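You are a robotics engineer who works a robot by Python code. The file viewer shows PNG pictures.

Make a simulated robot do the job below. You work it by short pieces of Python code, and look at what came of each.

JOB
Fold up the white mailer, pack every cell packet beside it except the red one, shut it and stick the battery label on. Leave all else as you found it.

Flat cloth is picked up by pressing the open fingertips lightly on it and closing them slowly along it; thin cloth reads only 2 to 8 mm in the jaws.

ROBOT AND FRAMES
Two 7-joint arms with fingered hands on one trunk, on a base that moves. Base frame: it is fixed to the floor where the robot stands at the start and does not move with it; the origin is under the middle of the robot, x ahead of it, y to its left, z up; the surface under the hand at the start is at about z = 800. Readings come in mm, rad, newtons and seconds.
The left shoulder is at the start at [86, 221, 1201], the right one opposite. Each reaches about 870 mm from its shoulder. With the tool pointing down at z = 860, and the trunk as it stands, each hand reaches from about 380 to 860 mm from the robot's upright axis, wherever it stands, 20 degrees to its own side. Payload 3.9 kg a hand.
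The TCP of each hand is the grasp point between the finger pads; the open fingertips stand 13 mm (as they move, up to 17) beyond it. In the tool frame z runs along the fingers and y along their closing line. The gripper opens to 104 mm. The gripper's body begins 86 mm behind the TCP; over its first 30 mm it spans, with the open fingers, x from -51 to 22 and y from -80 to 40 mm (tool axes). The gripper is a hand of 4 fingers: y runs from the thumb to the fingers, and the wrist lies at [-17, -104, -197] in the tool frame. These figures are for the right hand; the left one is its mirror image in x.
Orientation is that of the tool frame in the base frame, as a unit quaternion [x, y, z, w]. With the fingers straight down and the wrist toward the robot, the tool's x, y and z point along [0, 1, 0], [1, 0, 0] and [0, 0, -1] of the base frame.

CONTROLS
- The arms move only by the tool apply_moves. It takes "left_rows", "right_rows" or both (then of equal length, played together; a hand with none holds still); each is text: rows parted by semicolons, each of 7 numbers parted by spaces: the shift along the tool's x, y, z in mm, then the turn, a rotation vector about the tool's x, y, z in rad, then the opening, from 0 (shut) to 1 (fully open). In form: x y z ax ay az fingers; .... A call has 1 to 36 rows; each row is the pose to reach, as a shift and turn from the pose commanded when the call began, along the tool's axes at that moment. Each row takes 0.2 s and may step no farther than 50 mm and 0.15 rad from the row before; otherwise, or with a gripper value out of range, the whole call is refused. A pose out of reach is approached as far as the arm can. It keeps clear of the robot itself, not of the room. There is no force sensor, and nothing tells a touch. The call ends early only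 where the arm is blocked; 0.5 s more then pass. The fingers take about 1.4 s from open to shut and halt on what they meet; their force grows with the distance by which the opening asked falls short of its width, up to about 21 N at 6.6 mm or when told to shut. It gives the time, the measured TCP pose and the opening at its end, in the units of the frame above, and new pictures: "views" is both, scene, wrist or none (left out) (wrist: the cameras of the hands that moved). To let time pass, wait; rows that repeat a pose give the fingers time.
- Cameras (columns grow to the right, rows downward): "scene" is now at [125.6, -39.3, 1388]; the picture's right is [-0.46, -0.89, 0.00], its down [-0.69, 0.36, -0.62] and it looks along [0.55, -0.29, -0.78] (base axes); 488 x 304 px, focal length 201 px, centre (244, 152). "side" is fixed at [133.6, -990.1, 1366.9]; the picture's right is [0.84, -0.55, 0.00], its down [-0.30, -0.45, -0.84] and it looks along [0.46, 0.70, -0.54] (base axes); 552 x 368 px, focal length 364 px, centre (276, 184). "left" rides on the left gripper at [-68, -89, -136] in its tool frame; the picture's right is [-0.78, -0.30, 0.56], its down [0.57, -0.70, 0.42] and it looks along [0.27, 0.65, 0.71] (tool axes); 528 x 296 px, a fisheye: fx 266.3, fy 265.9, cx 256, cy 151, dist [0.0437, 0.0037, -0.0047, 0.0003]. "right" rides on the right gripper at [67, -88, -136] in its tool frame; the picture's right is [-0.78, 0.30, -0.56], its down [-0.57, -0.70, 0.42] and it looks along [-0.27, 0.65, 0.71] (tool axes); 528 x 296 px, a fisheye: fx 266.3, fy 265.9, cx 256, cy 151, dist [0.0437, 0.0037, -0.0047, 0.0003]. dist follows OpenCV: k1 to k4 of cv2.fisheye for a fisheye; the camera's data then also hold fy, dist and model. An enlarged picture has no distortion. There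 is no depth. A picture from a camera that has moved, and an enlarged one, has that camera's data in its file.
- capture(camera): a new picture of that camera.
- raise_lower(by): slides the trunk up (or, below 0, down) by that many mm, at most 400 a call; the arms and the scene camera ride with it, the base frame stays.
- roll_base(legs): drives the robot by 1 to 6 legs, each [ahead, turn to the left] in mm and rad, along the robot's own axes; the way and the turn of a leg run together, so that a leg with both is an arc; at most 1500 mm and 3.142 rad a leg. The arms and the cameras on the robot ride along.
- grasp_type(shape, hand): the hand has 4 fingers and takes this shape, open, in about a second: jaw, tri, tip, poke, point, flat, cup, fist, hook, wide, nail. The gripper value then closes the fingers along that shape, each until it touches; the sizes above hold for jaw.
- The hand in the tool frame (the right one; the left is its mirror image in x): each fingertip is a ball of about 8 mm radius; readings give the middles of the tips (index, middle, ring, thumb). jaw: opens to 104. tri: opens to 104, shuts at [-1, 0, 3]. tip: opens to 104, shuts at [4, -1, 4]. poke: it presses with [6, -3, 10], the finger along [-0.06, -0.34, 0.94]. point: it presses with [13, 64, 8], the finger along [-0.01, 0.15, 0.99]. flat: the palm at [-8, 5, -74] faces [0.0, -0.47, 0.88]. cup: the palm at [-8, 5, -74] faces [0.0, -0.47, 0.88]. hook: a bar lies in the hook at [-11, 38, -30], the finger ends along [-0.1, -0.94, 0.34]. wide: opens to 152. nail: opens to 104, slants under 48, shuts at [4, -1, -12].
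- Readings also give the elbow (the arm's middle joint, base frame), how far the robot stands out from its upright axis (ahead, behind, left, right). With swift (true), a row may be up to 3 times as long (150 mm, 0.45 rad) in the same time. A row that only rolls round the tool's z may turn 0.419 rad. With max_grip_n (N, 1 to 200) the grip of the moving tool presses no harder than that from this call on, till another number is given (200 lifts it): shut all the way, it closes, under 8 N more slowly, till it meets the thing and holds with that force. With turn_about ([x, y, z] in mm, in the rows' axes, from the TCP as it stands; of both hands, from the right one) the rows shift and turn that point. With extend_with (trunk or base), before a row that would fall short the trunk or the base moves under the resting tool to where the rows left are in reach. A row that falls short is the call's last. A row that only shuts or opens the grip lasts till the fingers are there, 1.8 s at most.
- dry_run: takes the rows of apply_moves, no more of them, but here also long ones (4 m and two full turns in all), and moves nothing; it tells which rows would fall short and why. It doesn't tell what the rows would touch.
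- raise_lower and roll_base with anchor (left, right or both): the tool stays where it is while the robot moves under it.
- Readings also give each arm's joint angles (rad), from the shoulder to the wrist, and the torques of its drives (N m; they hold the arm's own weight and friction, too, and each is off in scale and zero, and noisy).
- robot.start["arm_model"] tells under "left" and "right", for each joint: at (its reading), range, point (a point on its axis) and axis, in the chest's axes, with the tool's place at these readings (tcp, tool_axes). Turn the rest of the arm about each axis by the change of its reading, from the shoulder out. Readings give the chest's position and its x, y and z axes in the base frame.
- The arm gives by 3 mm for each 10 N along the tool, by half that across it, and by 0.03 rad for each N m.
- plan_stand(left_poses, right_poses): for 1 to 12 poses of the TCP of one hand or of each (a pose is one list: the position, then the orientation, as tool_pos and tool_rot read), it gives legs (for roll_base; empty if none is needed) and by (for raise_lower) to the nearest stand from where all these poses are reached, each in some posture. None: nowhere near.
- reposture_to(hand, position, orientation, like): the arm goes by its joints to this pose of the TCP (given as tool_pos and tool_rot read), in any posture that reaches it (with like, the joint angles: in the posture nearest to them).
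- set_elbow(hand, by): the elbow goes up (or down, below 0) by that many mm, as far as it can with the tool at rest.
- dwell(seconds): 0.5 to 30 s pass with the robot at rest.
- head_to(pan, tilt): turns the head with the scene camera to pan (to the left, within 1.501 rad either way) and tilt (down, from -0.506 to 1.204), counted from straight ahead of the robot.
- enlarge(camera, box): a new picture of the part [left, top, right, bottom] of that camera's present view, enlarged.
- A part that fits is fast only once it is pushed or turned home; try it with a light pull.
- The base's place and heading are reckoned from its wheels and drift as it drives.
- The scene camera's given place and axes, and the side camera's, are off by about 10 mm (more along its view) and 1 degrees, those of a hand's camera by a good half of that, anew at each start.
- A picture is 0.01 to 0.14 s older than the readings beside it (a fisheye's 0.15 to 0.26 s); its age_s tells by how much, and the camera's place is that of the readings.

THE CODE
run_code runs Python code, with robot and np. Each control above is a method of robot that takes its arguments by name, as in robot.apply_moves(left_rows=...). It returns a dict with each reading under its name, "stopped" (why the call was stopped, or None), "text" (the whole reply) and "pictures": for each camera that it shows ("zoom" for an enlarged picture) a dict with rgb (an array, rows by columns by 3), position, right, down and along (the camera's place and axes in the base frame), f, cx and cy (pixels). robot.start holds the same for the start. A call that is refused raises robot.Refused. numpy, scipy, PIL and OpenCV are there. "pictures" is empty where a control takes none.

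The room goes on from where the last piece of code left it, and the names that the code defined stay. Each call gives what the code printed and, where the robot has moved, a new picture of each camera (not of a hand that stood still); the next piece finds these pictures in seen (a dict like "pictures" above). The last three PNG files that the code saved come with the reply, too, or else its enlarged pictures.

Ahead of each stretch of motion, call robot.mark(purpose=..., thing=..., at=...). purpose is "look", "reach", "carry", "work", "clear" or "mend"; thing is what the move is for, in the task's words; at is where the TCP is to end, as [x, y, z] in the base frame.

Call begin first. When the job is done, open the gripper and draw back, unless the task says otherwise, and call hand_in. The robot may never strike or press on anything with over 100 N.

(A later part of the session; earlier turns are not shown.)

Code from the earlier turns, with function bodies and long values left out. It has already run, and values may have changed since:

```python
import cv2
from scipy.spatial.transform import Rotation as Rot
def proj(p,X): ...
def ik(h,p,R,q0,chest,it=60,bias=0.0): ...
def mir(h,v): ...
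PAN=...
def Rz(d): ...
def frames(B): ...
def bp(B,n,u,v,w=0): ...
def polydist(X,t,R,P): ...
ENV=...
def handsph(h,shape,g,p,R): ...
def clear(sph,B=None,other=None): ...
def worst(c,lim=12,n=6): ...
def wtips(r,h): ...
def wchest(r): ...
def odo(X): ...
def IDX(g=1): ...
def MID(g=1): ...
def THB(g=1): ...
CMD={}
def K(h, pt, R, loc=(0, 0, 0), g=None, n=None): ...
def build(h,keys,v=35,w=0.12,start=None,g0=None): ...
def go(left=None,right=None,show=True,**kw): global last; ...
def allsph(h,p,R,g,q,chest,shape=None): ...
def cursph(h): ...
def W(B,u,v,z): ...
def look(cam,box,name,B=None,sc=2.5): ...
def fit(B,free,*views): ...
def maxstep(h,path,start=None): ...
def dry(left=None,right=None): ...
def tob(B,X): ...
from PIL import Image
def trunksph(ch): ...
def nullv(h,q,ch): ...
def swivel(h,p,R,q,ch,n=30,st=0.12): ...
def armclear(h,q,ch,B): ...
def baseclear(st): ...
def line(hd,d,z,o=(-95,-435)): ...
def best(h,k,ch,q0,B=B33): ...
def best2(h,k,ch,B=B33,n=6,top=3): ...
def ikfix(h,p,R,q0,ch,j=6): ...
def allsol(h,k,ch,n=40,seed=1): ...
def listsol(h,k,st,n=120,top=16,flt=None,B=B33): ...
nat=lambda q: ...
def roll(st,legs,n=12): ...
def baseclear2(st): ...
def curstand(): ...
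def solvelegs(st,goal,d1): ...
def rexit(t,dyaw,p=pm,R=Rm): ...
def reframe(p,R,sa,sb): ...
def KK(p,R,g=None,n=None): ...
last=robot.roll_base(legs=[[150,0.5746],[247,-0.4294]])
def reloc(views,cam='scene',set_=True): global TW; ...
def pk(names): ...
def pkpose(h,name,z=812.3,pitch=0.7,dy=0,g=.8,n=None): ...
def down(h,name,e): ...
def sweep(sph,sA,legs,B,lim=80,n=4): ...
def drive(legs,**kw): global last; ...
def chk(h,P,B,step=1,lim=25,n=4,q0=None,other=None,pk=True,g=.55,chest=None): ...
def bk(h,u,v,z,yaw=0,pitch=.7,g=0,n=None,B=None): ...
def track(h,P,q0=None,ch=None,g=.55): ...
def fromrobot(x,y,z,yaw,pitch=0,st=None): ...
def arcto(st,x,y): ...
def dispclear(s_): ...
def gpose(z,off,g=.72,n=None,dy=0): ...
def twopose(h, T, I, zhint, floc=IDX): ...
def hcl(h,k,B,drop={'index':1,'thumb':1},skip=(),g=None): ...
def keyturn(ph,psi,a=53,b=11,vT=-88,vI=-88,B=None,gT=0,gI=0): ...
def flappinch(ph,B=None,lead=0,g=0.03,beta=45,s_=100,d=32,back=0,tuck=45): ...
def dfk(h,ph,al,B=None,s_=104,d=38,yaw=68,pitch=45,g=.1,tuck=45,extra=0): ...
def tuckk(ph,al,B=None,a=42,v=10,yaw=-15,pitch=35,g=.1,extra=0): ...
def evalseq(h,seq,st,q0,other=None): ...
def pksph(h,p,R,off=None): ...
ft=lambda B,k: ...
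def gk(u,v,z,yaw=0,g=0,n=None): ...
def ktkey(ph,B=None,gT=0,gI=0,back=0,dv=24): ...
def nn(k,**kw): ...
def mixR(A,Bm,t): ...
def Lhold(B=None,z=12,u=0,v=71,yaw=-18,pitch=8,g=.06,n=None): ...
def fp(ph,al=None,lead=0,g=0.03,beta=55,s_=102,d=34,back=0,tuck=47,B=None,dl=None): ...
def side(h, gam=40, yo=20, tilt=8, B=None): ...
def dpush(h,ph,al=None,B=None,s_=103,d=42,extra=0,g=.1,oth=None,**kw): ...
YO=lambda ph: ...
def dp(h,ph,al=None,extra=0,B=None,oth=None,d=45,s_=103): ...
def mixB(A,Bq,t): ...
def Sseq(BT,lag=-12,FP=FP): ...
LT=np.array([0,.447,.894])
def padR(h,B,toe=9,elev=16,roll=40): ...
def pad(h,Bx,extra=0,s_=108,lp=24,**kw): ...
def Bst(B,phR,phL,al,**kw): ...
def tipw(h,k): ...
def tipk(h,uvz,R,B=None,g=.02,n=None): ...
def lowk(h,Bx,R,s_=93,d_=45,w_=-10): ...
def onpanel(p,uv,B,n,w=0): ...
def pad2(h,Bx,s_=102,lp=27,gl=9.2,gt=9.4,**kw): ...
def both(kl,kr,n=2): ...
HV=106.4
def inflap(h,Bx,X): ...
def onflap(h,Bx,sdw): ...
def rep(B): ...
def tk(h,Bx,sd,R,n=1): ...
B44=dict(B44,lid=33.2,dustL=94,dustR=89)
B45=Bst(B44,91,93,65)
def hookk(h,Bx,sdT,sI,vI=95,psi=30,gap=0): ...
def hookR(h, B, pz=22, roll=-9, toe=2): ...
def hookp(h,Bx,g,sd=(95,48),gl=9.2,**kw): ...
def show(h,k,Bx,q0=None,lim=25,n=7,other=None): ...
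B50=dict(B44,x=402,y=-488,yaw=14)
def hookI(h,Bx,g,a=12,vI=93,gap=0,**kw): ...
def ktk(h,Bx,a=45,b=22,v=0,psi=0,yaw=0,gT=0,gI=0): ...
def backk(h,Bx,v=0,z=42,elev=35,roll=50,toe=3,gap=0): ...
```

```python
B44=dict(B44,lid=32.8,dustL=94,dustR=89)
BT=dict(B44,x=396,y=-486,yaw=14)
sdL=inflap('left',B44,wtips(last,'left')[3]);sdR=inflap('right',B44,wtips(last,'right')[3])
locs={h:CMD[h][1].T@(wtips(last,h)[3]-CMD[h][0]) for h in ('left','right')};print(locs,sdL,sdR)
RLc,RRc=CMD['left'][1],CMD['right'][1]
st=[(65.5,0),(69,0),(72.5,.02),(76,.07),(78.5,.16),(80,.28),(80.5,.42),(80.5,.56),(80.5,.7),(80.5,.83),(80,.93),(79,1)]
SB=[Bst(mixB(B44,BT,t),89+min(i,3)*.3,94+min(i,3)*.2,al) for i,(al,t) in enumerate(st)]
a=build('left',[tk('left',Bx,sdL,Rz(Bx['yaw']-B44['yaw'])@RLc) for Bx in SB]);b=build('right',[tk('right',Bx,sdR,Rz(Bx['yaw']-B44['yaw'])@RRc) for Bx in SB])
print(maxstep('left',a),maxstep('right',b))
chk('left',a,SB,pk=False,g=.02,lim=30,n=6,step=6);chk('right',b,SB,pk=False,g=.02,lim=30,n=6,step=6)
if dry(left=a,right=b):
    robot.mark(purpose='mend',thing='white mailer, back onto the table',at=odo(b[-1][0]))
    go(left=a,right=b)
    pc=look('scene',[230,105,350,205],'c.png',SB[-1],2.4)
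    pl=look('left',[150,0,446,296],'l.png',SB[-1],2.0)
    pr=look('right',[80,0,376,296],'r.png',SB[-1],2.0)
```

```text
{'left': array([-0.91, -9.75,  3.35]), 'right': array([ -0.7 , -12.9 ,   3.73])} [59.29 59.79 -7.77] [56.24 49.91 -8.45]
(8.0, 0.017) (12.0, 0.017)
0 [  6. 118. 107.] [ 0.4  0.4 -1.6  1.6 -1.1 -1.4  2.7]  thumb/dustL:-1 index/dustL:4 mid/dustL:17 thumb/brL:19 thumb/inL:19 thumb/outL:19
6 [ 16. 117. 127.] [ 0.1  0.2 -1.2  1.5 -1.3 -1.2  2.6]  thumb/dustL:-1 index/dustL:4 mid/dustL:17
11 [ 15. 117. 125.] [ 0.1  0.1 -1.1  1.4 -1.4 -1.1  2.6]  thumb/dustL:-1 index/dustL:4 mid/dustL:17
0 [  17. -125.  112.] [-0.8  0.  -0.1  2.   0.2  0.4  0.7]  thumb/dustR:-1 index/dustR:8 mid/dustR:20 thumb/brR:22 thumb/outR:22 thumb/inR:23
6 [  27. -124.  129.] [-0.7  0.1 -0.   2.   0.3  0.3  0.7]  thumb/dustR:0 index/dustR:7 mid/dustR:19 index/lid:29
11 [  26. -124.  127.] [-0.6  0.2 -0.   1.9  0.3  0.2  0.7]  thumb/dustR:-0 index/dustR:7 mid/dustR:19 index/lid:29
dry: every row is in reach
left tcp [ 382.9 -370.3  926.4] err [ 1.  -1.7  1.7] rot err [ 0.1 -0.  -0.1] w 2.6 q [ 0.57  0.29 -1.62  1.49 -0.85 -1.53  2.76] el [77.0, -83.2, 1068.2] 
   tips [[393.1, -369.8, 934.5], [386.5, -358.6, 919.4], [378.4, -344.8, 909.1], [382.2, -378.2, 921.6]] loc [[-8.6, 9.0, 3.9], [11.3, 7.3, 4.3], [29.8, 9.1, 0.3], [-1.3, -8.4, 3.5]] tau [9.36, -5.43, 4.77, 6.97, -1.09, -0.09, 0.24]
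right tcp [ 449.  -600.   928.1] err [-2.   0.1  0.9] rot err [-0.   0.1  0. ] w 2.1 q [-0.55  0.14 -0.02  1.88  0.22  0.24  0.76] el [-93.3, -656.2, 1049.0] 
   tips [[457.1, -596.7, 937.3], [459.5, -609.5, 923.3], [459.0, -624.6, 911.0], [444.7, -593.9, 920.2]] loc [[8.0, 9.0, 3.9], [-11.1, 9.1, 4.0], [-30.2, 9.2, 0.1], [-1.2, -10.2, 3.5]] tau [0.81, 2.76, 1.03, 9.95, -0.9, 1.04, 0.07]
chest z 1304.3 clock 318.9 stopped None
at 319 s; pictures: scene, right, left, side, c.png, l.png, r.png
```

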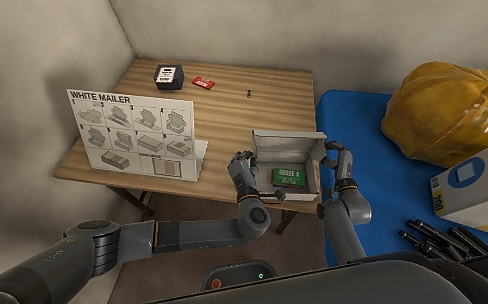

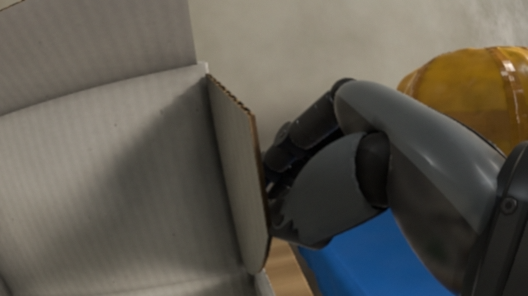

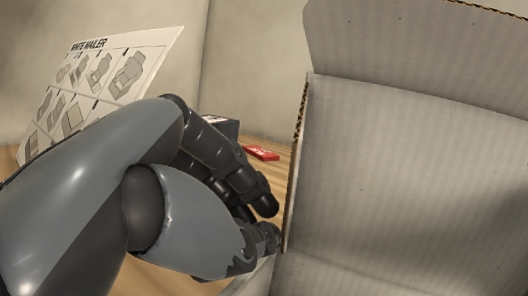

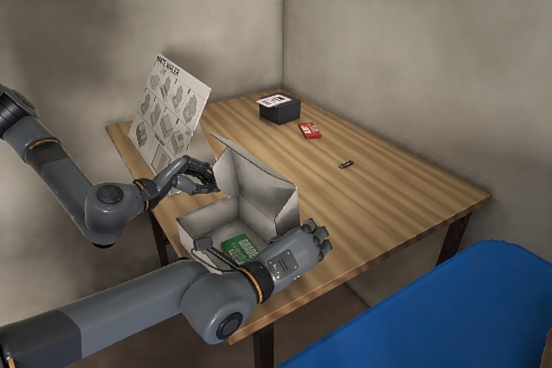

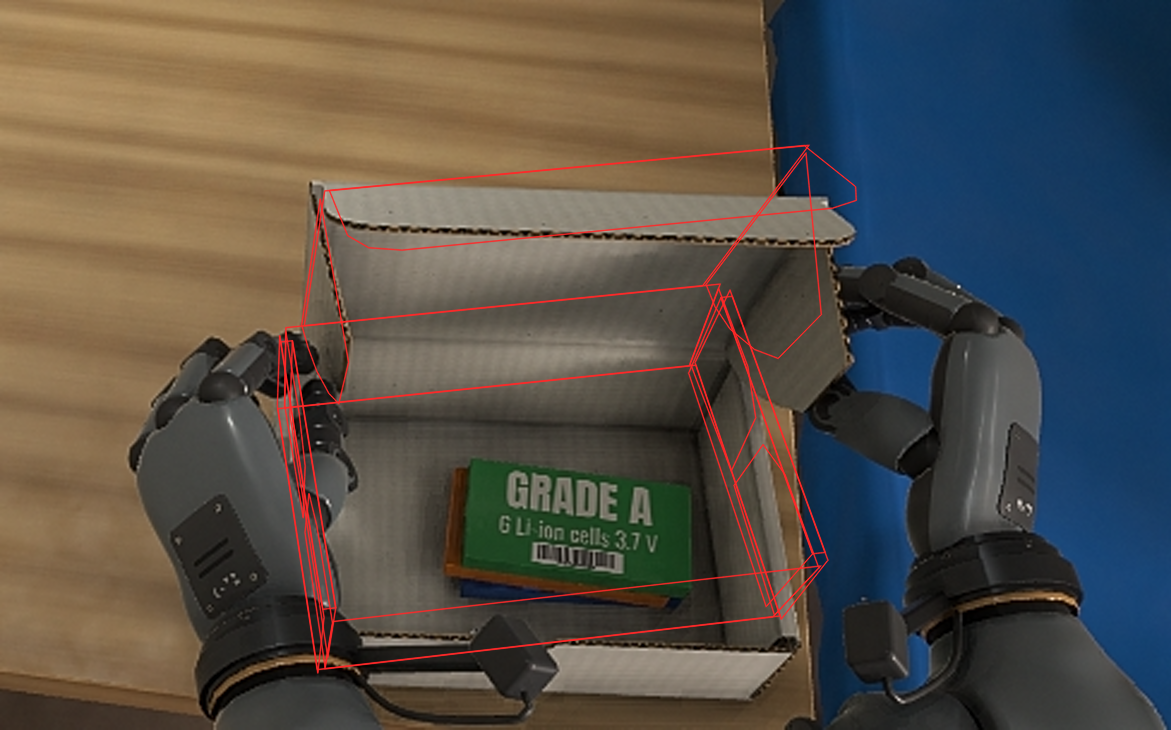

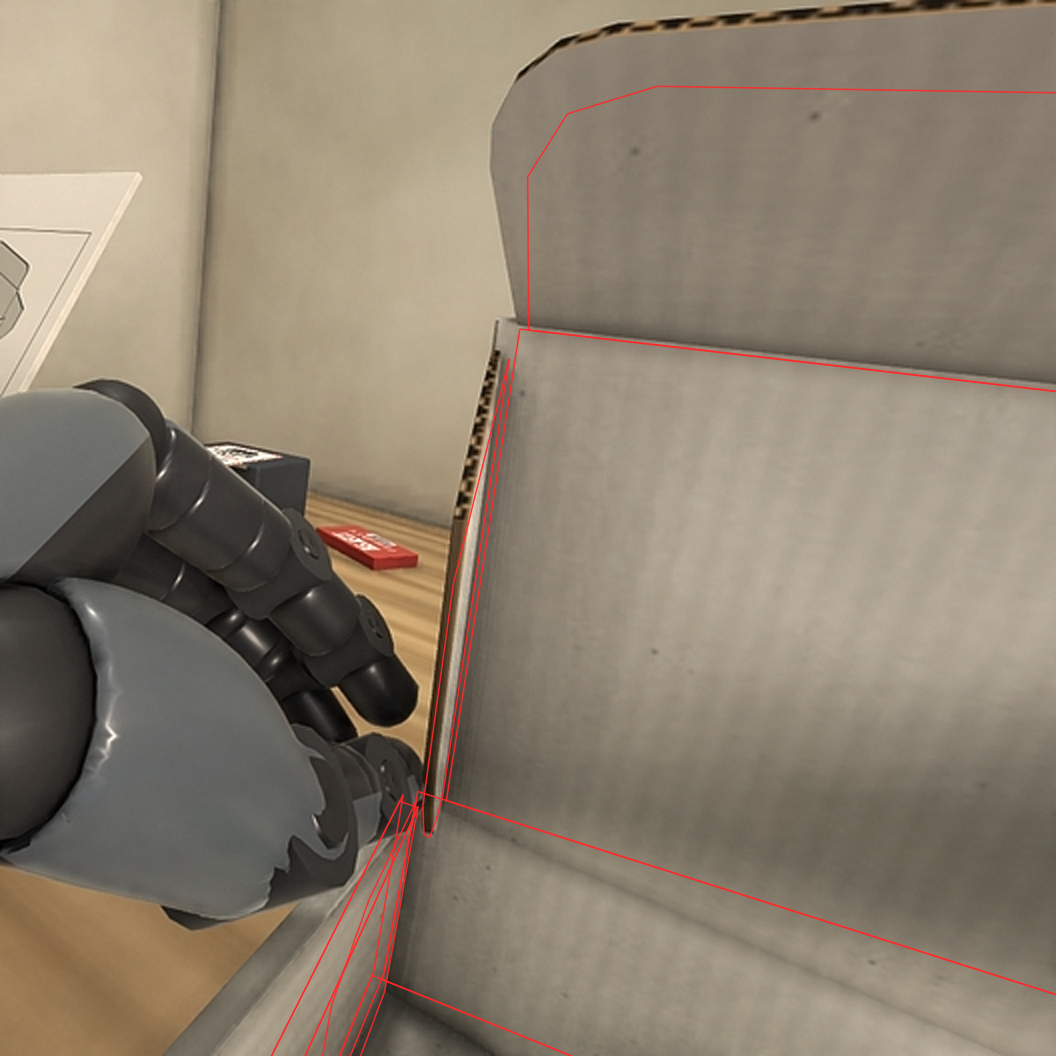

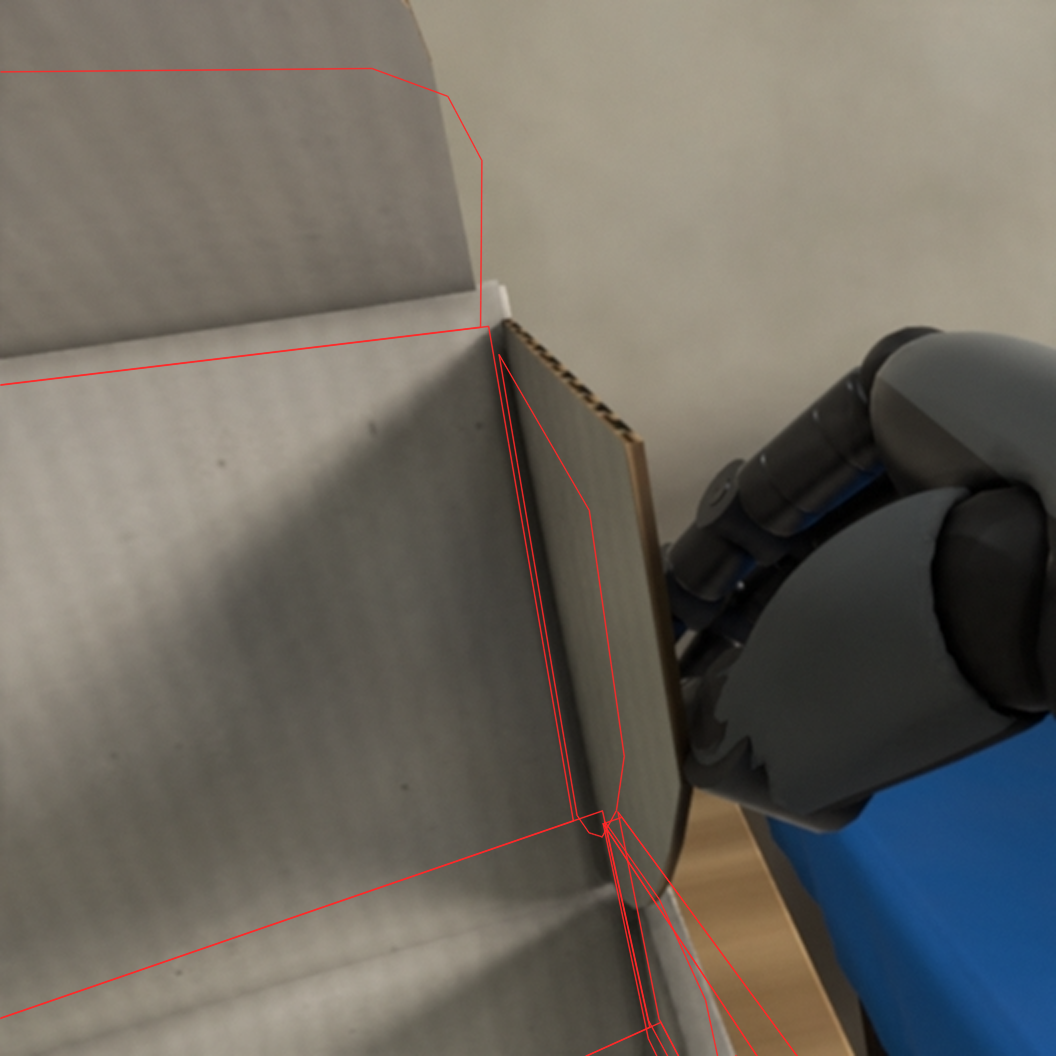

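```python
B46=fit(dict(SB[-1],x=378,yaw=6),['x','y','yaw','lid','dustL','dustR'],(pl,{'dustL':(458,517),'dustL2':(428,833),'lidLi':(517,318)}),(pr,{'dustR':(635,441),'lidRi':(475,289)}),(pc,{'dustR':(851,365),'dustR2':(806,409),'lidR':(827,199),'lidL':(310,183),'frontR':(795,646),'baseFR':(752,697),'dustL':(349,342),'dustL2':(339,402)}))
rep(B46);print(180-85-B46['lid'])
pc=look('scene',[230,110,350,215],'c.png',B46,2.4)
ps=look('side',[140,120,340,320],'s.png',B46,2.0)
```

```text
{'x': 370.1, 'y': -478.4, 'yaw': 5.7, 'lid': 10.7, 'dustL': 104.1, 'dustR': 76.6} rms px 11.5 [('dustL', [2.0, 23.0]), ('dustL2', [-3.0, -46.0]), ('dustR', [-0.0, 21.0]), ('lidR', [-2.0, -10.0]), ('dustL', [-1.0, 9.0])]
left tip [ 22.   98.6 121.6] in flap [54.9 54.6 -5.6] idx [66.5 40.3 -9.5] thumb/dustL:-4 index/dustL:1 mid/dustL:14
right tip [  62.8 -122.4  120.2] in flap [ 49.4  17.2 -12.3] idx [ 65.2   4.8 -19.4] thumb/dustR:-2 index/dustR:10 index/lid:12 thumb/lid:12
84.3
at 319 s; pictures: c.png, s.png
```

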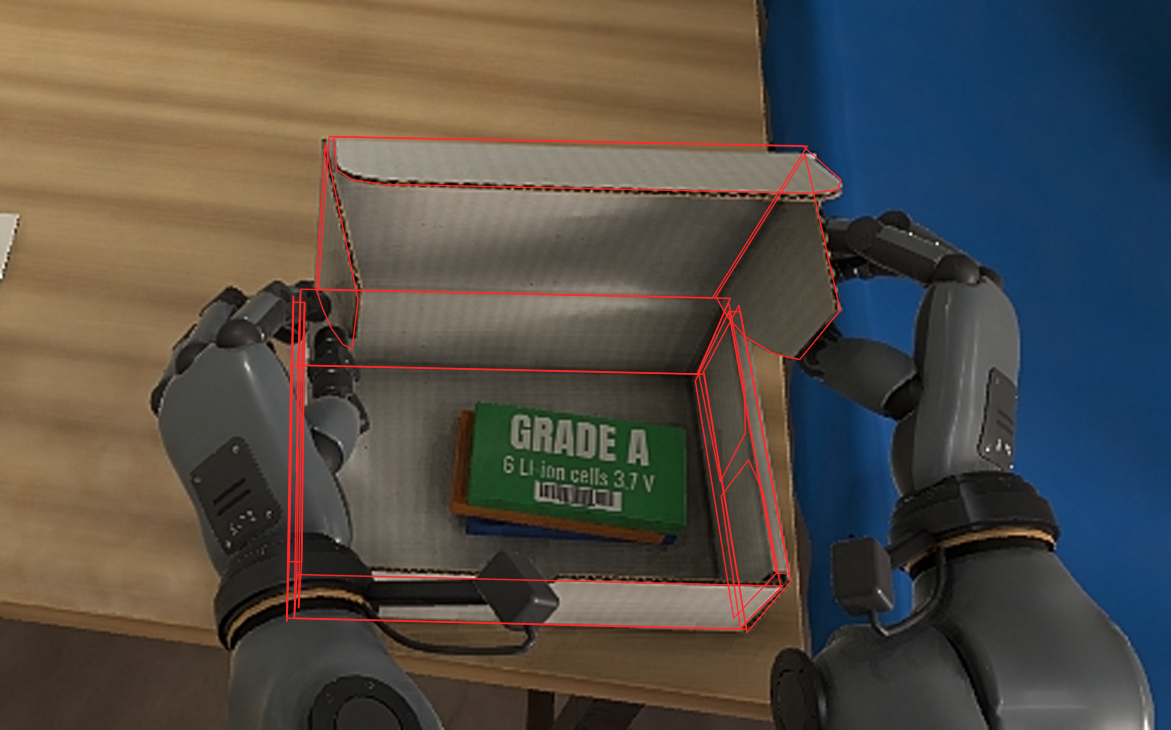

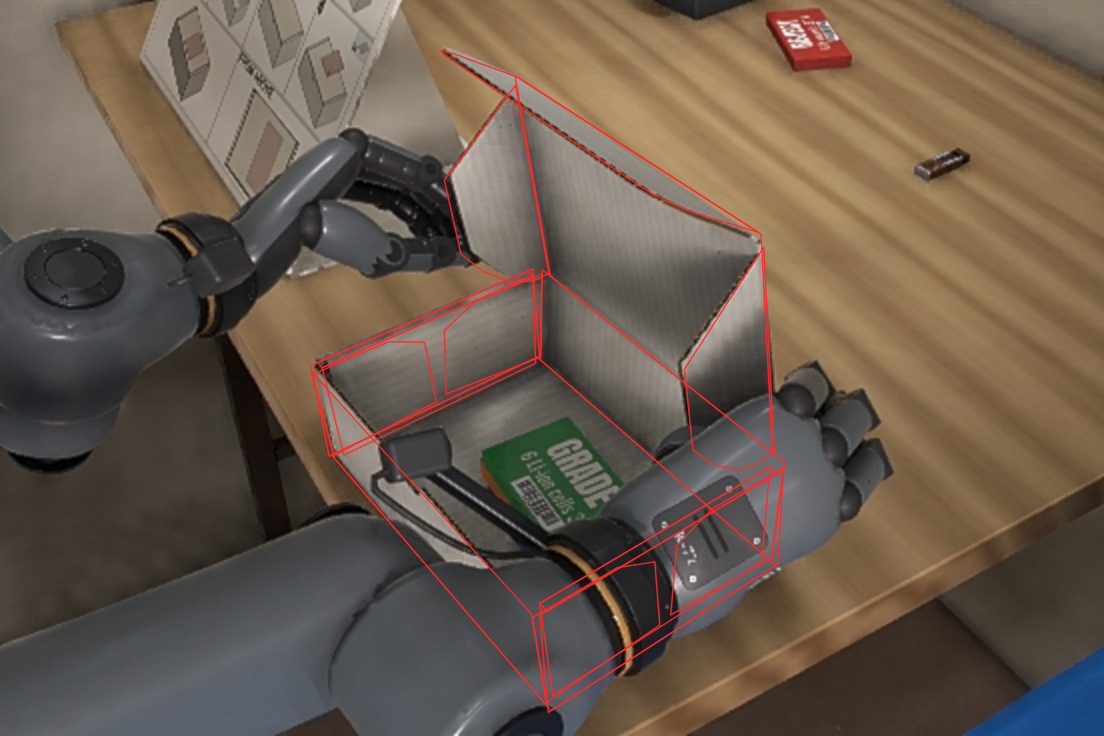

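```python
def pad2(h,Bx,s_=102,lp=28,gl=8.8,gt=9.0,extra=0,g=.02,R=None,**kw):
    sg=1 if h=='left' else -1;n_='dustL' if sg>0 else 'dustR';R=padR(h,Bx,**kw) if R is None else R;E=bp(Bx,n_,146.5+s_,sg*(HV+65));vv=Rz(Bx['yaw'])@[0,sg,0.]
    t=min(1,g/.6);lt=LT*(1-t)+np.array([0,.13,.99])*t;lt/=np.linalg.norm(lt)
    tip=E+vv*gl+R@lt*lp
    w=inflap(h,Bx,tip)[2];nv=-(frames(Bx)[n_][1][:,2]@vv)
    if w>-gt: tip=tip+vv*(w+gt)/nv
    return K(h,tip+vv*extra,R,THB(g),g=g,n=1)
def tipw(h,k): return k['p']+k['R']@mir(h,THB(k['g']))
B47=Bst(B46,46,52,76)
RLc,RRc=CMD['left'][1],CMD['right'][1]
RLp=padR('left',B47,toe=2,roll=48);RRh=hookR('right',B47,pz=20,roll=-10,toe=7)
eL=pad2('left',B47,R=RLp,extra=4);eR=pad2('right',B47,R=RRh,g=.97,lp=22,s_=104,extra=5)
tL0=tob(B46,CMD['left'][0]+RLc@THB(.02));tR0=tob(B46,CMD['right'][0]+RRc@THB(.02));print(tL0.round(),tR0.round(),tob(B47,tipw('left',eL)).round(),tob(B47,tipw('right',eR)).round())
print(Rot.from_matrix(RRh@RRc.T).magnitude())
def tpath(h,B,pts,Ra,Rb):
    return [(W(B,*p[:3])-mixR(Ra,Rb,p[3])@mir(h,THB(p[4])),mixR(Ra,Rb,p[3]),p[4]) for p in pts]
eLt=tob(B47,tipw('left',eL));eRt=tob(B47,tipw('right',eR))
pL=[(23,108,121,.1,.02),(24,117,121,.25,.02),(26,126,121.5,.4,.02),(30,135,122.5,.55,.02),(35,144,124,.7,.02),(40,153,127,.85,.02),(42,159,133,1,.02),(40,161,141,1,.02),(37,160,148,1,.02),(*eLt,1,.02)]
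pR=[(63,-124,120,0,.02),(62,-127,120,.02,.02),(62,-134,120.5,.06,.05),(62,-142,121.5,.14,.14),(63,-150,123,.25,.27),(63,-158,126,.39,.42),(60,-166,132,.54,.57),(52,-169,141,.69,.72),(42,-167,149,.85,.86),(*eRt,1,.97)]
a=tpath('left',B46,pL,RLc,RLp);b=tpath('right',B46,pR,RRc,RRh);print(maxstep('left',a),maxstep('right',b))
SB=[Bst(B46,r_,l_,al) for r_,l_,al in ((76,96,83),(73,88,81),(67,80,79),(60,72,77),(53,62,76),(46,53,76),(46,52,76),(46,52,76),(46,52,76),(46,52,76))]
chk('left',a,SB,pk=False,lim=18,n=5);chk('right',b,SB,pk=False,lim=18,n=5)
for Bx,k in zip(SB,a): print(inflap('left',Bx,k[0]+k[1]@THB(k[2])).round(),end=' ')
```

```text
[ 19. 101. 119.] [  64. -123.  121.] [ 34. 158. 151.] [  32. -162.  157.]
1.0160964907513608
(10.7, 0.014) (21.4, 0.163)
0 [ 26. 115. 127.] [ 0.5  0.3 -1.5  1.5 -1.  -1.4  2.7]  thumb/dustL:-3 index/dustL:4 mid/dustL:16
1 [ 27. 124. 127.] [ 0.4  0.3 -1.4  1.5 -1.  -1.3  2.7]  thumb/dustL:-4 index/dustL:7
2 [ 30. 133. 127.] [ 0.3  0.3 -1.3  1.5 -1.1 -1.3  2.6]  thumb/dustL:-5 index/dustL:12
3 [ 34. 142. 128.] [ 0.3  0.4 -1.3  1.5 -1.2 -1.2  2.6]  thumb/dustL:-5 index/dustL:17
4 [ 39. 151. 130.] [ 0.2  0.4 -1.2  1.6 -1.2 -1.1  2.6]  thumb/dustL:-6
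5 [ 44. 160. 133.] [ 0.2  0.4 -1.2  1.6 -1.2 -1.1  2.6]  thumb/dustL:-5
6 [ 46. 166. 139.] [ 0.2  0.4 -1.1  1.6 -1.2 -1.   2.6]  thumb/dustL:1
7 [ 44. 168. 147.] [ 0.1  0.4 -1.1  1.6 -1.2 -1.   2.5]  thumb/dustL:3
8 [ 41. 167. 154.] [ 0.1  0.4 -1.   1.7 -1.3 -1.   2.5]  thumb/dustL:2
9 [ 38. 165. 157.] [ 0.   0.3 -1.   1.7 -1.3 -0.9  2.5]  thumb/dustL:-1
0 [  67. -130.  126.] [-0.6  0.1 -0.   1.9  0.2  0.2  0.8]  thumb/dustR:-1 index/dustR:12 thumb/lid:13 index/lid:14
1 [  66. -133.  126.] [-0.6  0.2 -0.   1.9  0.2  0.3  0.7]  thumb/dustR:-1 index/dustR:15 thumb/lid:15 index/lid:17
2 [  67. -141.  128.] [-0.6  0.2 -0.   1.9  0.2  0.3  0.7]  thumb/dustR:-1
3 [  70. -150.  133.] [-0.5  0.2  0.   1.8  0.2  0.3  0.7]  thumb/dustR:1
4 [  74. -160.  140.] [-0.5  0.2  0.   1.8  0.2  0.3  0.6]  thumb/dustR:3
5 [  77. -167.  151.] [-0.5  0.2  0.   1.8  0.1  0.4  0.6]  thumb/dustR:5
6 [  77. -173.  165.] [-0.5  0.2  0.1  1.8  0.1  0.4  0.5]  thumb/dustR:12
7 [  70. -172.  183.] [-0.6  0.2  0.1  1.9  0.   0.5  0.4]  thumb/dustR:14
8 [  60. -163.  198.] [-0.6  0.2  0.1  1.9 -0.1  0.5  0.3]  thumb/dustR:8
9 [  50. -150.  211.] [-0.6  0.2  0.   2.  -0.1  0.5  0.2]  thumb/dustR:1
[55. 52. -7.] [57. 50. -9.] [ 59.  48. -11.] [ 60.  46. -15.] [ 61.  46. -18.] [ 63.  50. -21.] [ 68.  51. -27.] [ 77.  52. -28.] [ 84.  53. -27.] [ 88.  53. -24.]
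at 319 s; pictures: none, as the robot has not moved
```

```python
from scipy.interpolate import PchipInterpolator as PC
def resamp(p0,pts,n):
    A=np.array([p0]+list(pts),float);t=np.linspace(0,1,len(A));return PC(t,A)(np.linspace(0,1,n+1)[1:])
pL[-1]=(*(eLt+[0,2,0]),1,.02);pR[-1]=(*(eRt+[0,-2,0]),1,.97)
a=tpath('left',B46,resamp((*tL0,0,.02),pL,13),RLc,RLp);b=tpath('right',B46,resamp((*tR0,0,.02),pR,13),RRc,RRh);print(maxstep('left',a),maxstep('right',b))
if dry(left=a,right=b):
    robot.mark(purpose='mend',thing='dust flaps of the white mailer',at=odo(b[-1][0]))
    go(left=a,right=b)
    pc=look('scene',[230,105,350,215],'c.png',B47,2.4)
    pl=look('left',[150,0,446,296],'l.png',B47,2.0)
    pr=look('right',[80,0,376,296],'r.png',B47,2.0)
```

```text
(8.3, 0.012) (15.9, 0.124)
dry: every row is in reach
left tcp [ 391.  -309.5  957.6] err [-0.2 -1.1  0.9] rot err [0.1 0.2 0.1] w 3.4 q [ 0.62  0.56 -1.6   1.74 -0.83 -1.4   2.75] el [71.1, -11.6, 1102.3] 
   tips [[401.2, -309.9, 965.7], [395.6, -298.2, 950.5], [388.8, -283.7, 940.3], [387.3, -316.9, 951.7]] loc [[-8.6, 9.0, 3.9], [11.3, 7.3, 4.3], [29.8, 9.1, 0.3], [0.3, -9.9, 2.3]] tau [10.27, -2.11, 5.61, 6.71, -1.03, -0.35, 0.19]
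right tcp [ 434.3 -623.5 1012.9] err [-0.4  1.1  1.5] rot err [-0.  -0.1  0.1] w 101.3 q [-0.63  0.19  0.05  1.96 -0.16  0.54  0.24] el [-111.4, -674.5, 1061.0] 
   tips [[450.6, -597.1, 1061.3], [458.3, -619.4, 1066.3], [461.5, -642.0, 1072.4], [419.5, -636.4, 958.0]] loc [[12.6, 56.0, 4.0], [-11.5, 57.4, 4.7], [-34.8, 58.4, 0.9], [0.9, -58.2, 2.4]] tau [-0.07, 3.85, 2.73, 9.22, -0.4, 0.94, 0.14]
chest z 1303.8 clock 322.6 stopped None
at 323 s; pictures: scene, right, left, side, c.png, l.png, r.png
```

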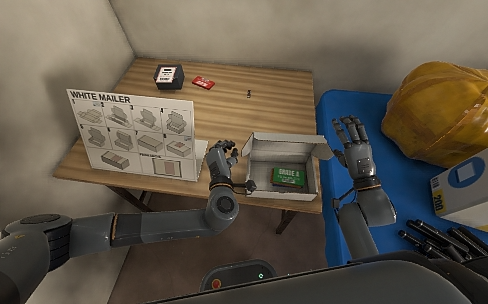

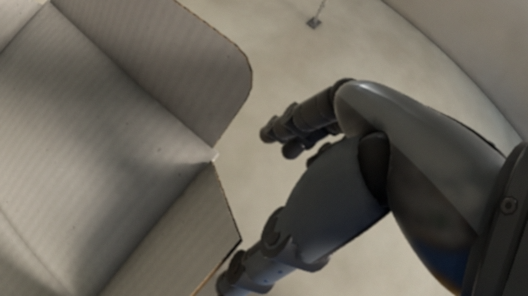

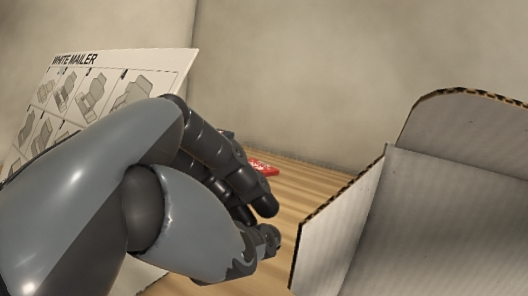

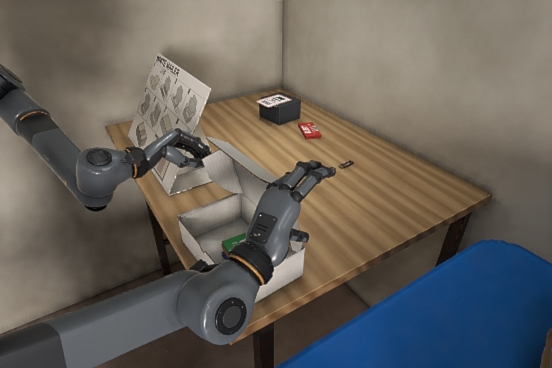

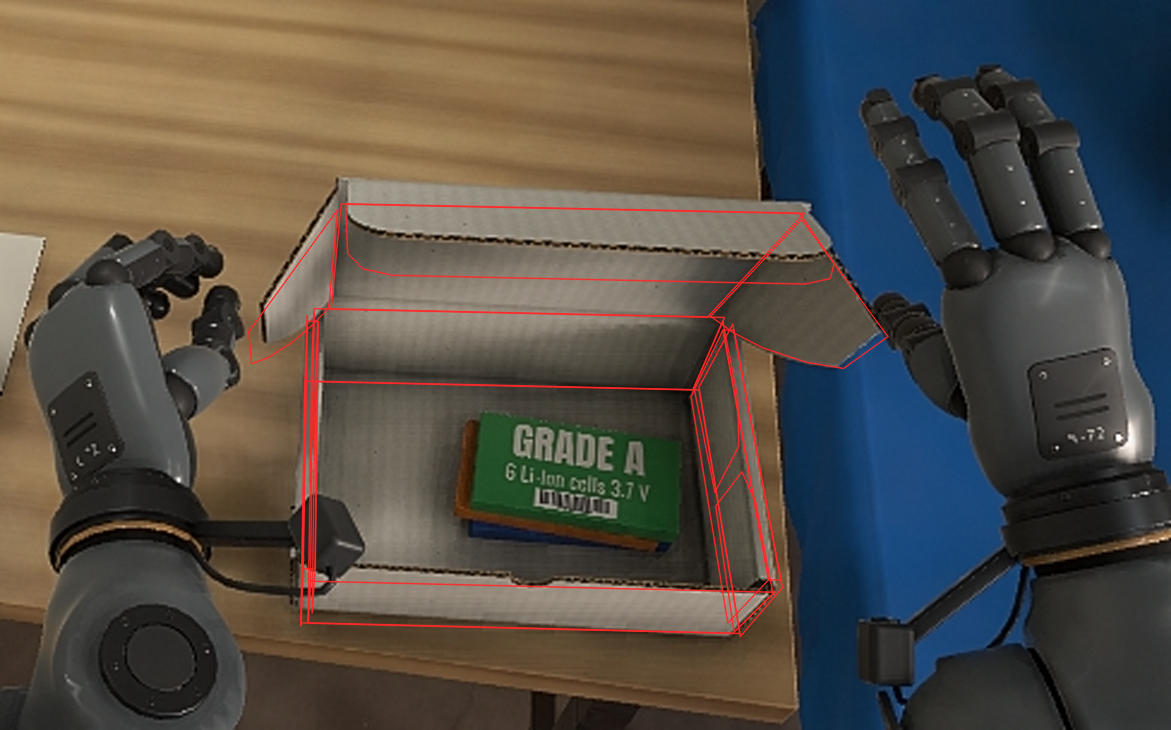

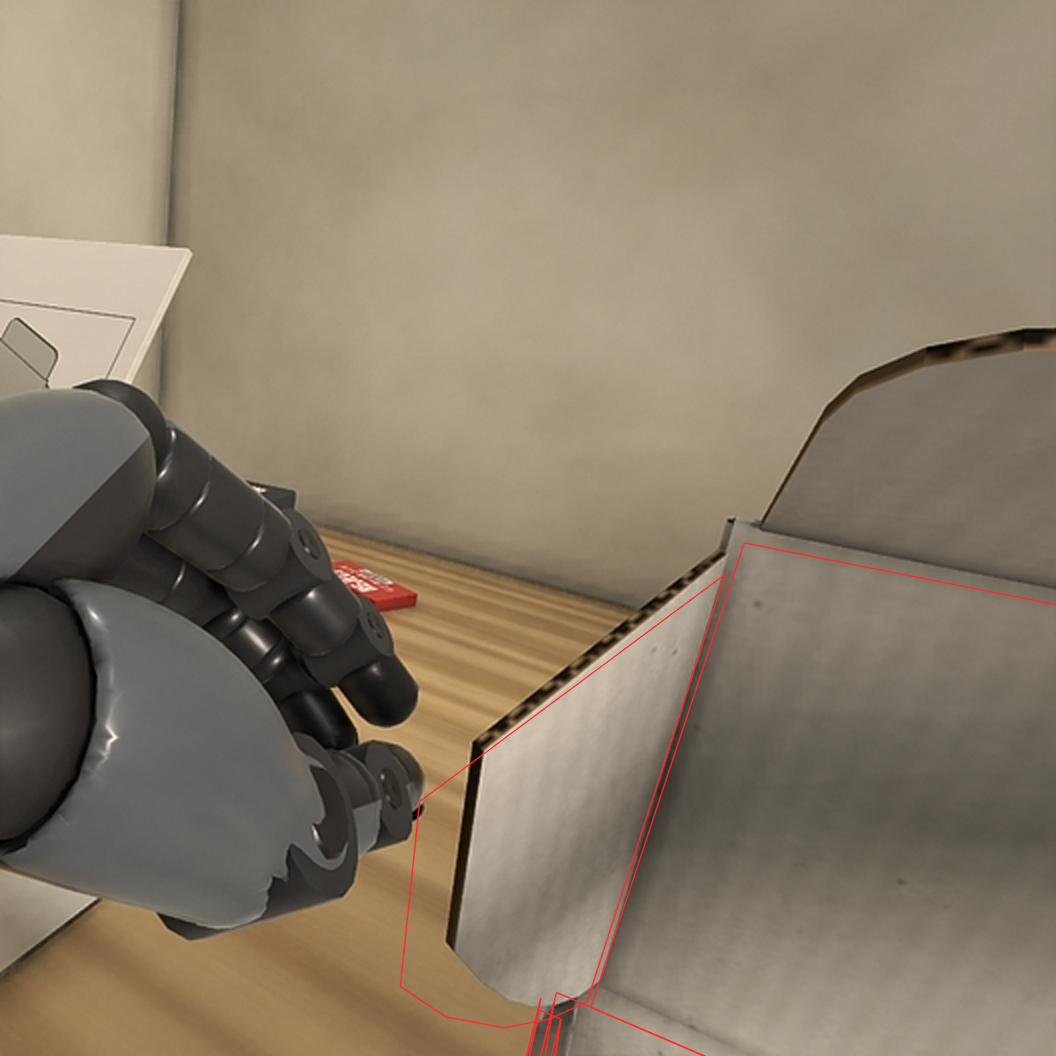

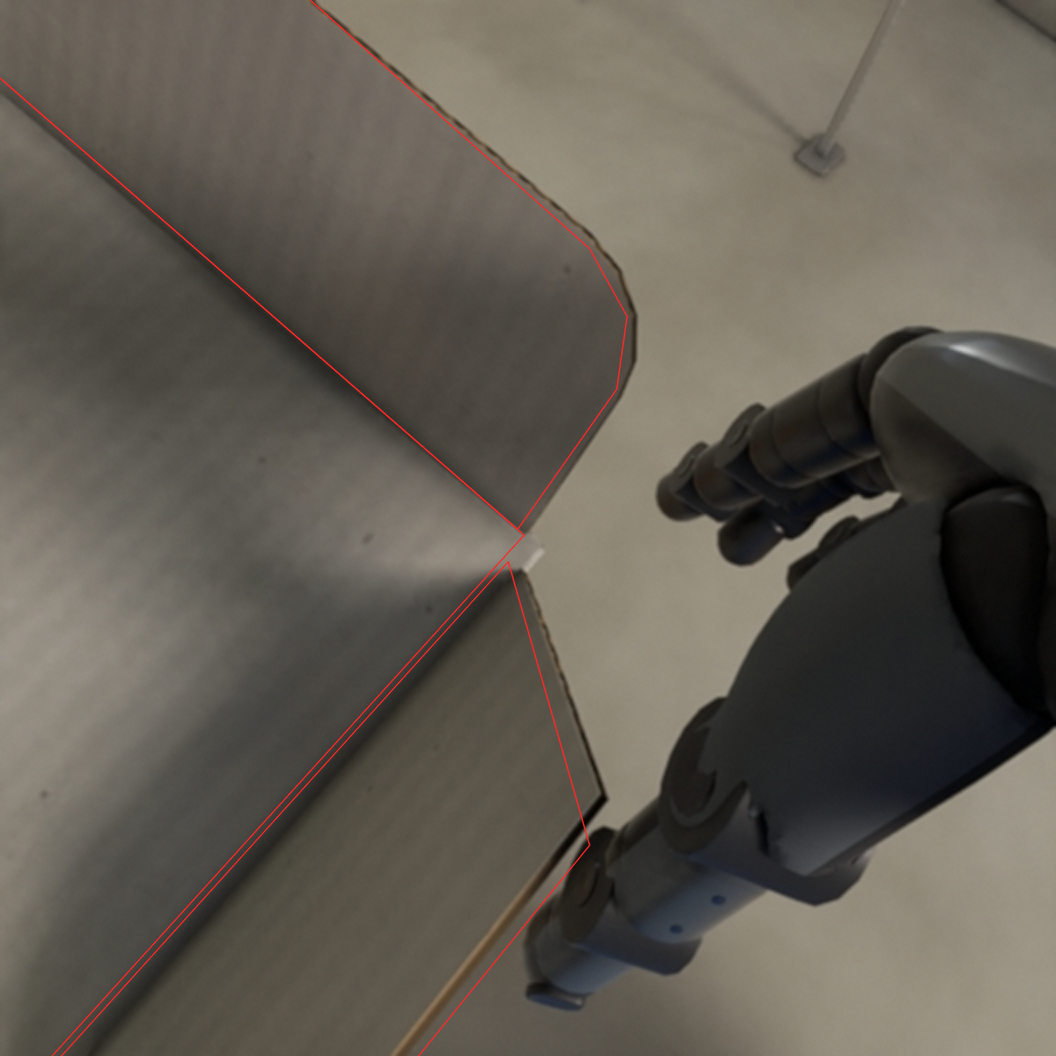

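```python
B47=fit(dict(B47,dustL=58,dustR=50,lid=16),['x','y','yaw','lid','dustL','dustR','tuck'],(pl,{'dustL':(477,746),'dustL2':(450,942),'lidLi':(762,525)}),(pr,{'dustR':(603,797),'lidRi':(524,531),'tuckR':(636,317)}),(pc,{'dustR':(886,335),'dustR2':(836,366),'lidR':(810,205),'lidL':(339,179),'frontR':(779,591),'baseFR':(738,636),'dustL':(262,306),'dustL2':(265,342),'notchL':(511,578),'notchR':(555,580),'backR':(733,322),'backL':(309,309)}))
rep(B47);print(180-85-B47['lid'])
pc=look('scene',[230,105,350,215],'c.png',B47,2.4)
pr=look('right',[80,0,376,296],'r.png',B47,2.0)
im=np.array(Image.open('r.png'));
for X in wtips(last,'right'):
    u_=proj(pr,X)[0]*2;cv2.circle(im,tuple(int(x) for x in u_),5,(0,255,0),-1)
sp=cursph('right')
for k_ in ('thumb','index'):
    for X,r_ in zip(*sp[k_]):
        u_=proj(pr,X)[0]*2;rr=r_/((X-np.array(pr['position']))@np.array(pr['along']))*pr['f']*2;cv2.circle(im,tuple(int(x) for x in u_),int(rr),(255,255,0),1)
Image.fromarray(im).save('r.png')
```

```text
{'x': 373.1, 'y': -477.3, 'yaw': 2.9, 'lid': 14.6, 'dustL': 57.5, 'dustR': 48.6, 'tuck': 45.5} rms px 5.8 [('lidLi', [-2.0, -6.0]), ('dustR', [-10.0, 11.0]), ('lidRi', [1.0, 7.0]), ('tuckR', [1.0, 7.0]), ('dustR2', [6.0, 3.0]), ('lidR', [2.0, -10.0]), ('lidL', [3.0, -11.0]), ('frontR', [-10.0, 5.0]), ('baseFR', [-8.0, 4.0]), ('backL', [9.0, -12.0])]
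left tip [ 22.3 159.5 151.7] in flap [ 88.   66.6 -20.5] idx [ 99.4  56.1 -34.6] thumb/dustL:7
right tip [  38.2 -161.3  158. ] in flap [ 91.6  57.6 -22.4] idx [187.9  -4.7 -27. ] thumb/dustR:3
80.4
at 323 s; pictures: c.png, r.png
```

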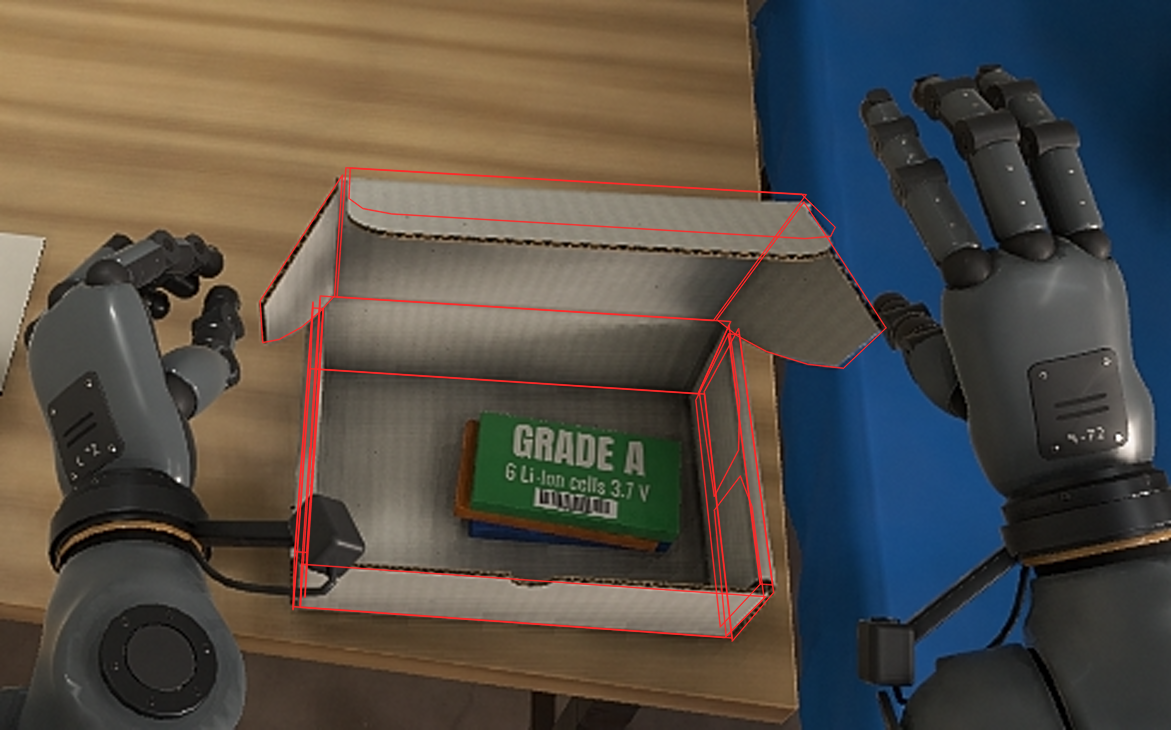

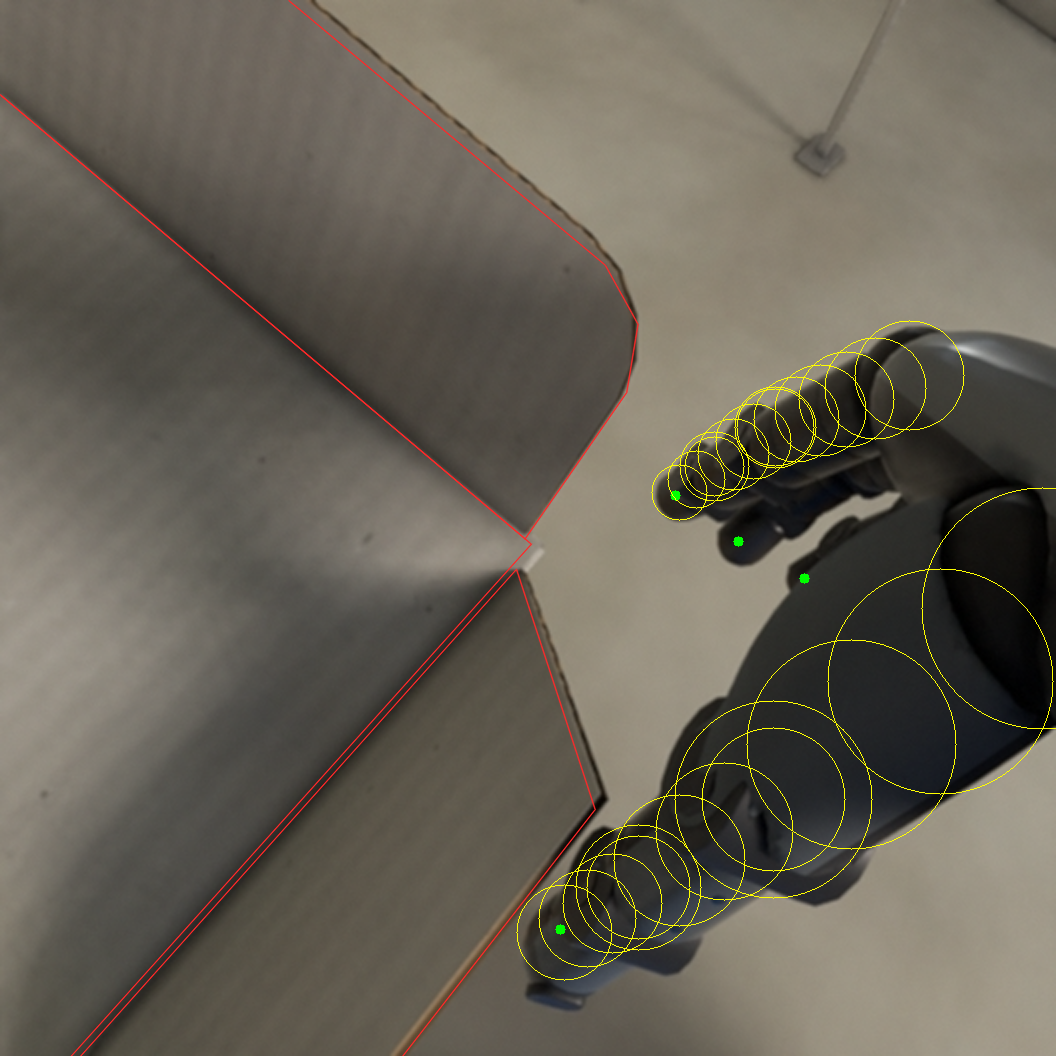

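```python
B47=dict(B47,yaw=3.3,lid=15.4,tuck=48)
RLp=padR('left',B47,toe=2,roll=48);RRh=hookR('right',B47,pz=20,roll=-11,toe=7)
sch4=[(48.6,57.5,79.6),(56,64,79),(64,71,78),(72,78,76),(80,85,73.5),(87,89.5,70.5),(92,92,67)]
SB=[Bst(B47,*c) for c in sch4]
PL=[pad2('left',Bx,R=RLp,s_=100,lp=28) for Bx in SB];PR=[pad2('right',Bx,R=RRh,g=.97,lp=23,s_=103) for Bx in SB]
for Bx,k in zip(SB,PR): print(inflap('right',Bx,tipw('right',k)).round(),end=' ');show('right',k,Bx,lim=20)
sdL=inflap('left',SB[-1],tipw('left',PL[-1]));sdR=inflap('right',SB[-1],tipw('right',PR[-1]));print(sdL,sdR)
def inlid(B,X,n='lid'):
    t,R=frames(B)[n];a=R.T@(X-t);return a-[146.5 if n=='lid' else 294,0,0]
def idxgap(h,k,Bx):
    sp=handsph(h,'jaw',k['g'],k['p'],k['R']);X,r=sp['index'];F=frames(Bx)
    d=np.min([polydist(X,*F[n],PAN[n][3])-r for n in('lid','tuck')],axis=0);return d.min(),int(d.argmin()),len(d)
for al,sd in ((64,(94,47)),(60,(94,47)),(55,(98,48)),(50,(104,49)),(45,(112,50)),(40,(120,50))):
    Bx=Bst(B47,92,92,al)
    for g in np.arange(.97,.2,-.01):
        k=K('right',onflap('right',Bx,(*sd,-9)),RRh,THB(g),g=g,n=1)
        if idxgap('right',k,Bx)[0]<-.5:break
    print(al,idxgap('right',k,Bx)[1:],inlid(Bx,k['p']+k['R']@IDX(g)).round(),end=' ');show('right',k,Bx,lim=14)
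```

```text
[ 94.  53. -18.] right g 0.97 [-0.6  0.1  0.   2.  -0.2  0.5  0.2]  idx [  73. -116.  264.] thumb/dustR:-4
[ 94.  51. -16.] right g 0.97 [-0.6  0.1  0.   2.  -0.2  0.5  0.2]  idx [  67. -110.  262.] thumb/dustR:-4 index/tuck:19
[ 93.  49. -14.] right g 0.97 [-0.7  0.1  0.   2.  -0.2  0.5  0.2]  idx [  61. -102.  260.] thumb/dustR:-4 index/tuck:13
[ 93.  47. -12.] right g 0.97 [-0.7  0.1 -0.   2.  -0.2  0.5  0.1]  idx [ 55. -93. 257.] thumb/dustR:-4 index/tuck:9
[92. 46. -9.] right g 0.97 [-0.7  0.1 -0.   2.  -0.2  0.5  0.1]  idx [ 49. -85. 252.] thumb/dustR:-5 index/tuck:6 palm/tuck:16 mid/tuck:19
[91. 46. -9.] right g 0.97 [-0.7  0.  -0.1  2.  -0.2  0.6  0.1]  idx [ 44. -79. 247.] thumb/dustR:-3 index/tuck:5 palm/tuck:10 mid/tuck:16
[90. 46. -9.] right g 0.97 [-0.7  0.  -0.1  2.  -0.2  0.6  0.1]  idx [ 40. -75. 241.] thumb/dustR:-2 index/tuck:4 palm/tuck:5 mid/tuck:14
[82.24 43.08 -9.  ] [89.69 46.21 -9.  ]
64 (1, 13) [154. -83. -13.] right g 0.71 [-0.7  0.  -0.1  2.  -0.2  0.6  0.1]  idx [ 26. -83. 216.] thumb/dustR:-1 index/tuck:-1 index/lid:5 palm/tuck:6 mid/tuck:10 mid/lid:10 mid/dustR:14
60 (1, 13) [147. -84. -14.] right g 0.67 [-0.7  0.  -0.1  1.9 -0.2  0.6  0.1]  idx [ 20. -84. 206.] thumb/dustR:-1 index/tuck:-1 palm/tuck:2 index/lid:3 mid/lid:8 mid/tuck:8 mid/dustR:11
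55 (11, 13) [141. -86. -11.] right g 0.59 [-0.8  0.  -0.1  1.9 -0.2  0.7  0.1]  idx [ 10. -86. 194.] thumb/dustR:-1 index/tuck:-1 index/lid:-1 palm/tuck:1 mid/lid:5 mid/tuck:5 mid/dustR:7
50 (11, 13) [139. -87. -10.] right g 0.55 [-0.8  0.  -0.1  1.9 -0.2  0.7  0.1]  idx [ -0. -87. 185.] thumb/dustR:-1 index/lid:-1 index/tuck:-1 palm/tuck:5 mid/lid:5 mid/tuck:5 mid/dustR:6
45 (11, 13) [141. -88.  -9.] right g 0.52 [-0.8  0.  -0.1  1.9 -0.2  0.7  0. ]  idx [-12. -88. 178.] thumb/dustR:-1 index/tuck:-1 index/lid:-1 mid/dustR:5 mid/lid:5 mid/tuck:6 index/dustR:11
40 (12, 13) [142. -89.  -8.] right g 0.49 [-0.8  0.  -0.1  1.9 -0.2  0.8  0. ]  idx [-22. -89. 170.] thumb/dustR:-1 index/lid:-1 index/tuck:0 mid/dustR:4 mid/lid:5 mid/tuck:6 index/dustR:10
at 323 s; pictures: none, as the robot has not moved
```

```python
RRh=hookR('right',B47,pz=19,roll=-7,toe=8)
PR=[pad2('right',Bx,R=RRh,g=.97,lp=23,s_=103) for Bx in SB]
show('right',PR[-1],SB[-1],lim=20)
cL_=np.array([0,-.3,-.8]);cR_=np.array([.3,0,-1.3])
ns=[2,2,2,2,2,2,2]
a,b=both(PL,PR,2);print(maxstep('left',a),maxstep('right',b))
if dry(left=a,right=b):
    robot.mark(purpose='work',thing='dust flaps of the white mailer',at=odo(b[-1][0]))
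    go(left=a,right=b)
    pc=look('scene',[230,105,350,215],'c.png',SB[-1],2.4)
    pl=look('left',[150,0,446,296],'l.png',SB[-1],2.0)
    pr=look('right',[80,0,376,296],'r.png',SB[-1],2.0)
```

```text
right g 0.97 [-0.7  0.  -0.1  2.  -0.2  0.6  0.1]  idx [ 39. -83. 244.] thumb/dustR:-2 index/tuck:7 palm/tuck:8 mid/tuck:18
(8.6, 0.021) (5.6, 0.034)
dry: every row is in reach
left tcp [ 380.5 -356.2  937.1] err [ 1.  -0.1  1.1] rot err [0.1 0.2 0.1] w 3.4 q [ 0.61  0.44 -1.64  1.63 -0.86 -1.41  2.76] el [76.5, -42.6, 1086.1] 
   tips [[390.7, -357.0, 945.2], [385.6, -345.1, 930.0], [379.4, -330.3, 919.8], [377.1, -362.8, 929.8]] loc [[-8.6, 9.0, 3.9], [11.3, 7.3, 4.3], [29.8, 9.1, 0.3], [1.6, -9.7, 3.3]] tau [9.51, -4.02, 5.12, 6.96, -1.03, -0.05, 0.18]
right tcp [ 398.4 -581.2  989.7] err [-1.6 -1.  -1.2] rot err [-0.3  0.   0.3] w 90.8 q [-0.72  0.13 -0.11  2.01  0.    0.57 -0.03] el [-141.3, -654.6, 1072.8] 
   tips [[415.5, -557.6, 1039.4], [422.3, -580.4, 1043.3], [424.6, -603.4, 1048.3], [384.6, -590.6, 937.4]] loc [[12.6, 56.0, 4.0], [-11.5, 57.4, 4.7], [-34.8, 58.4, 0.9], [0.5, -54.8, 2.6]] tau [-1.32, 2.04, 0.66, 9.8, -0.76, 0.99, 0.25]
chest z 1304.0 clock 325.9 stopped None
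at 328 s; pictures: scene, right, left, side, c.png, l.png, r.png
```

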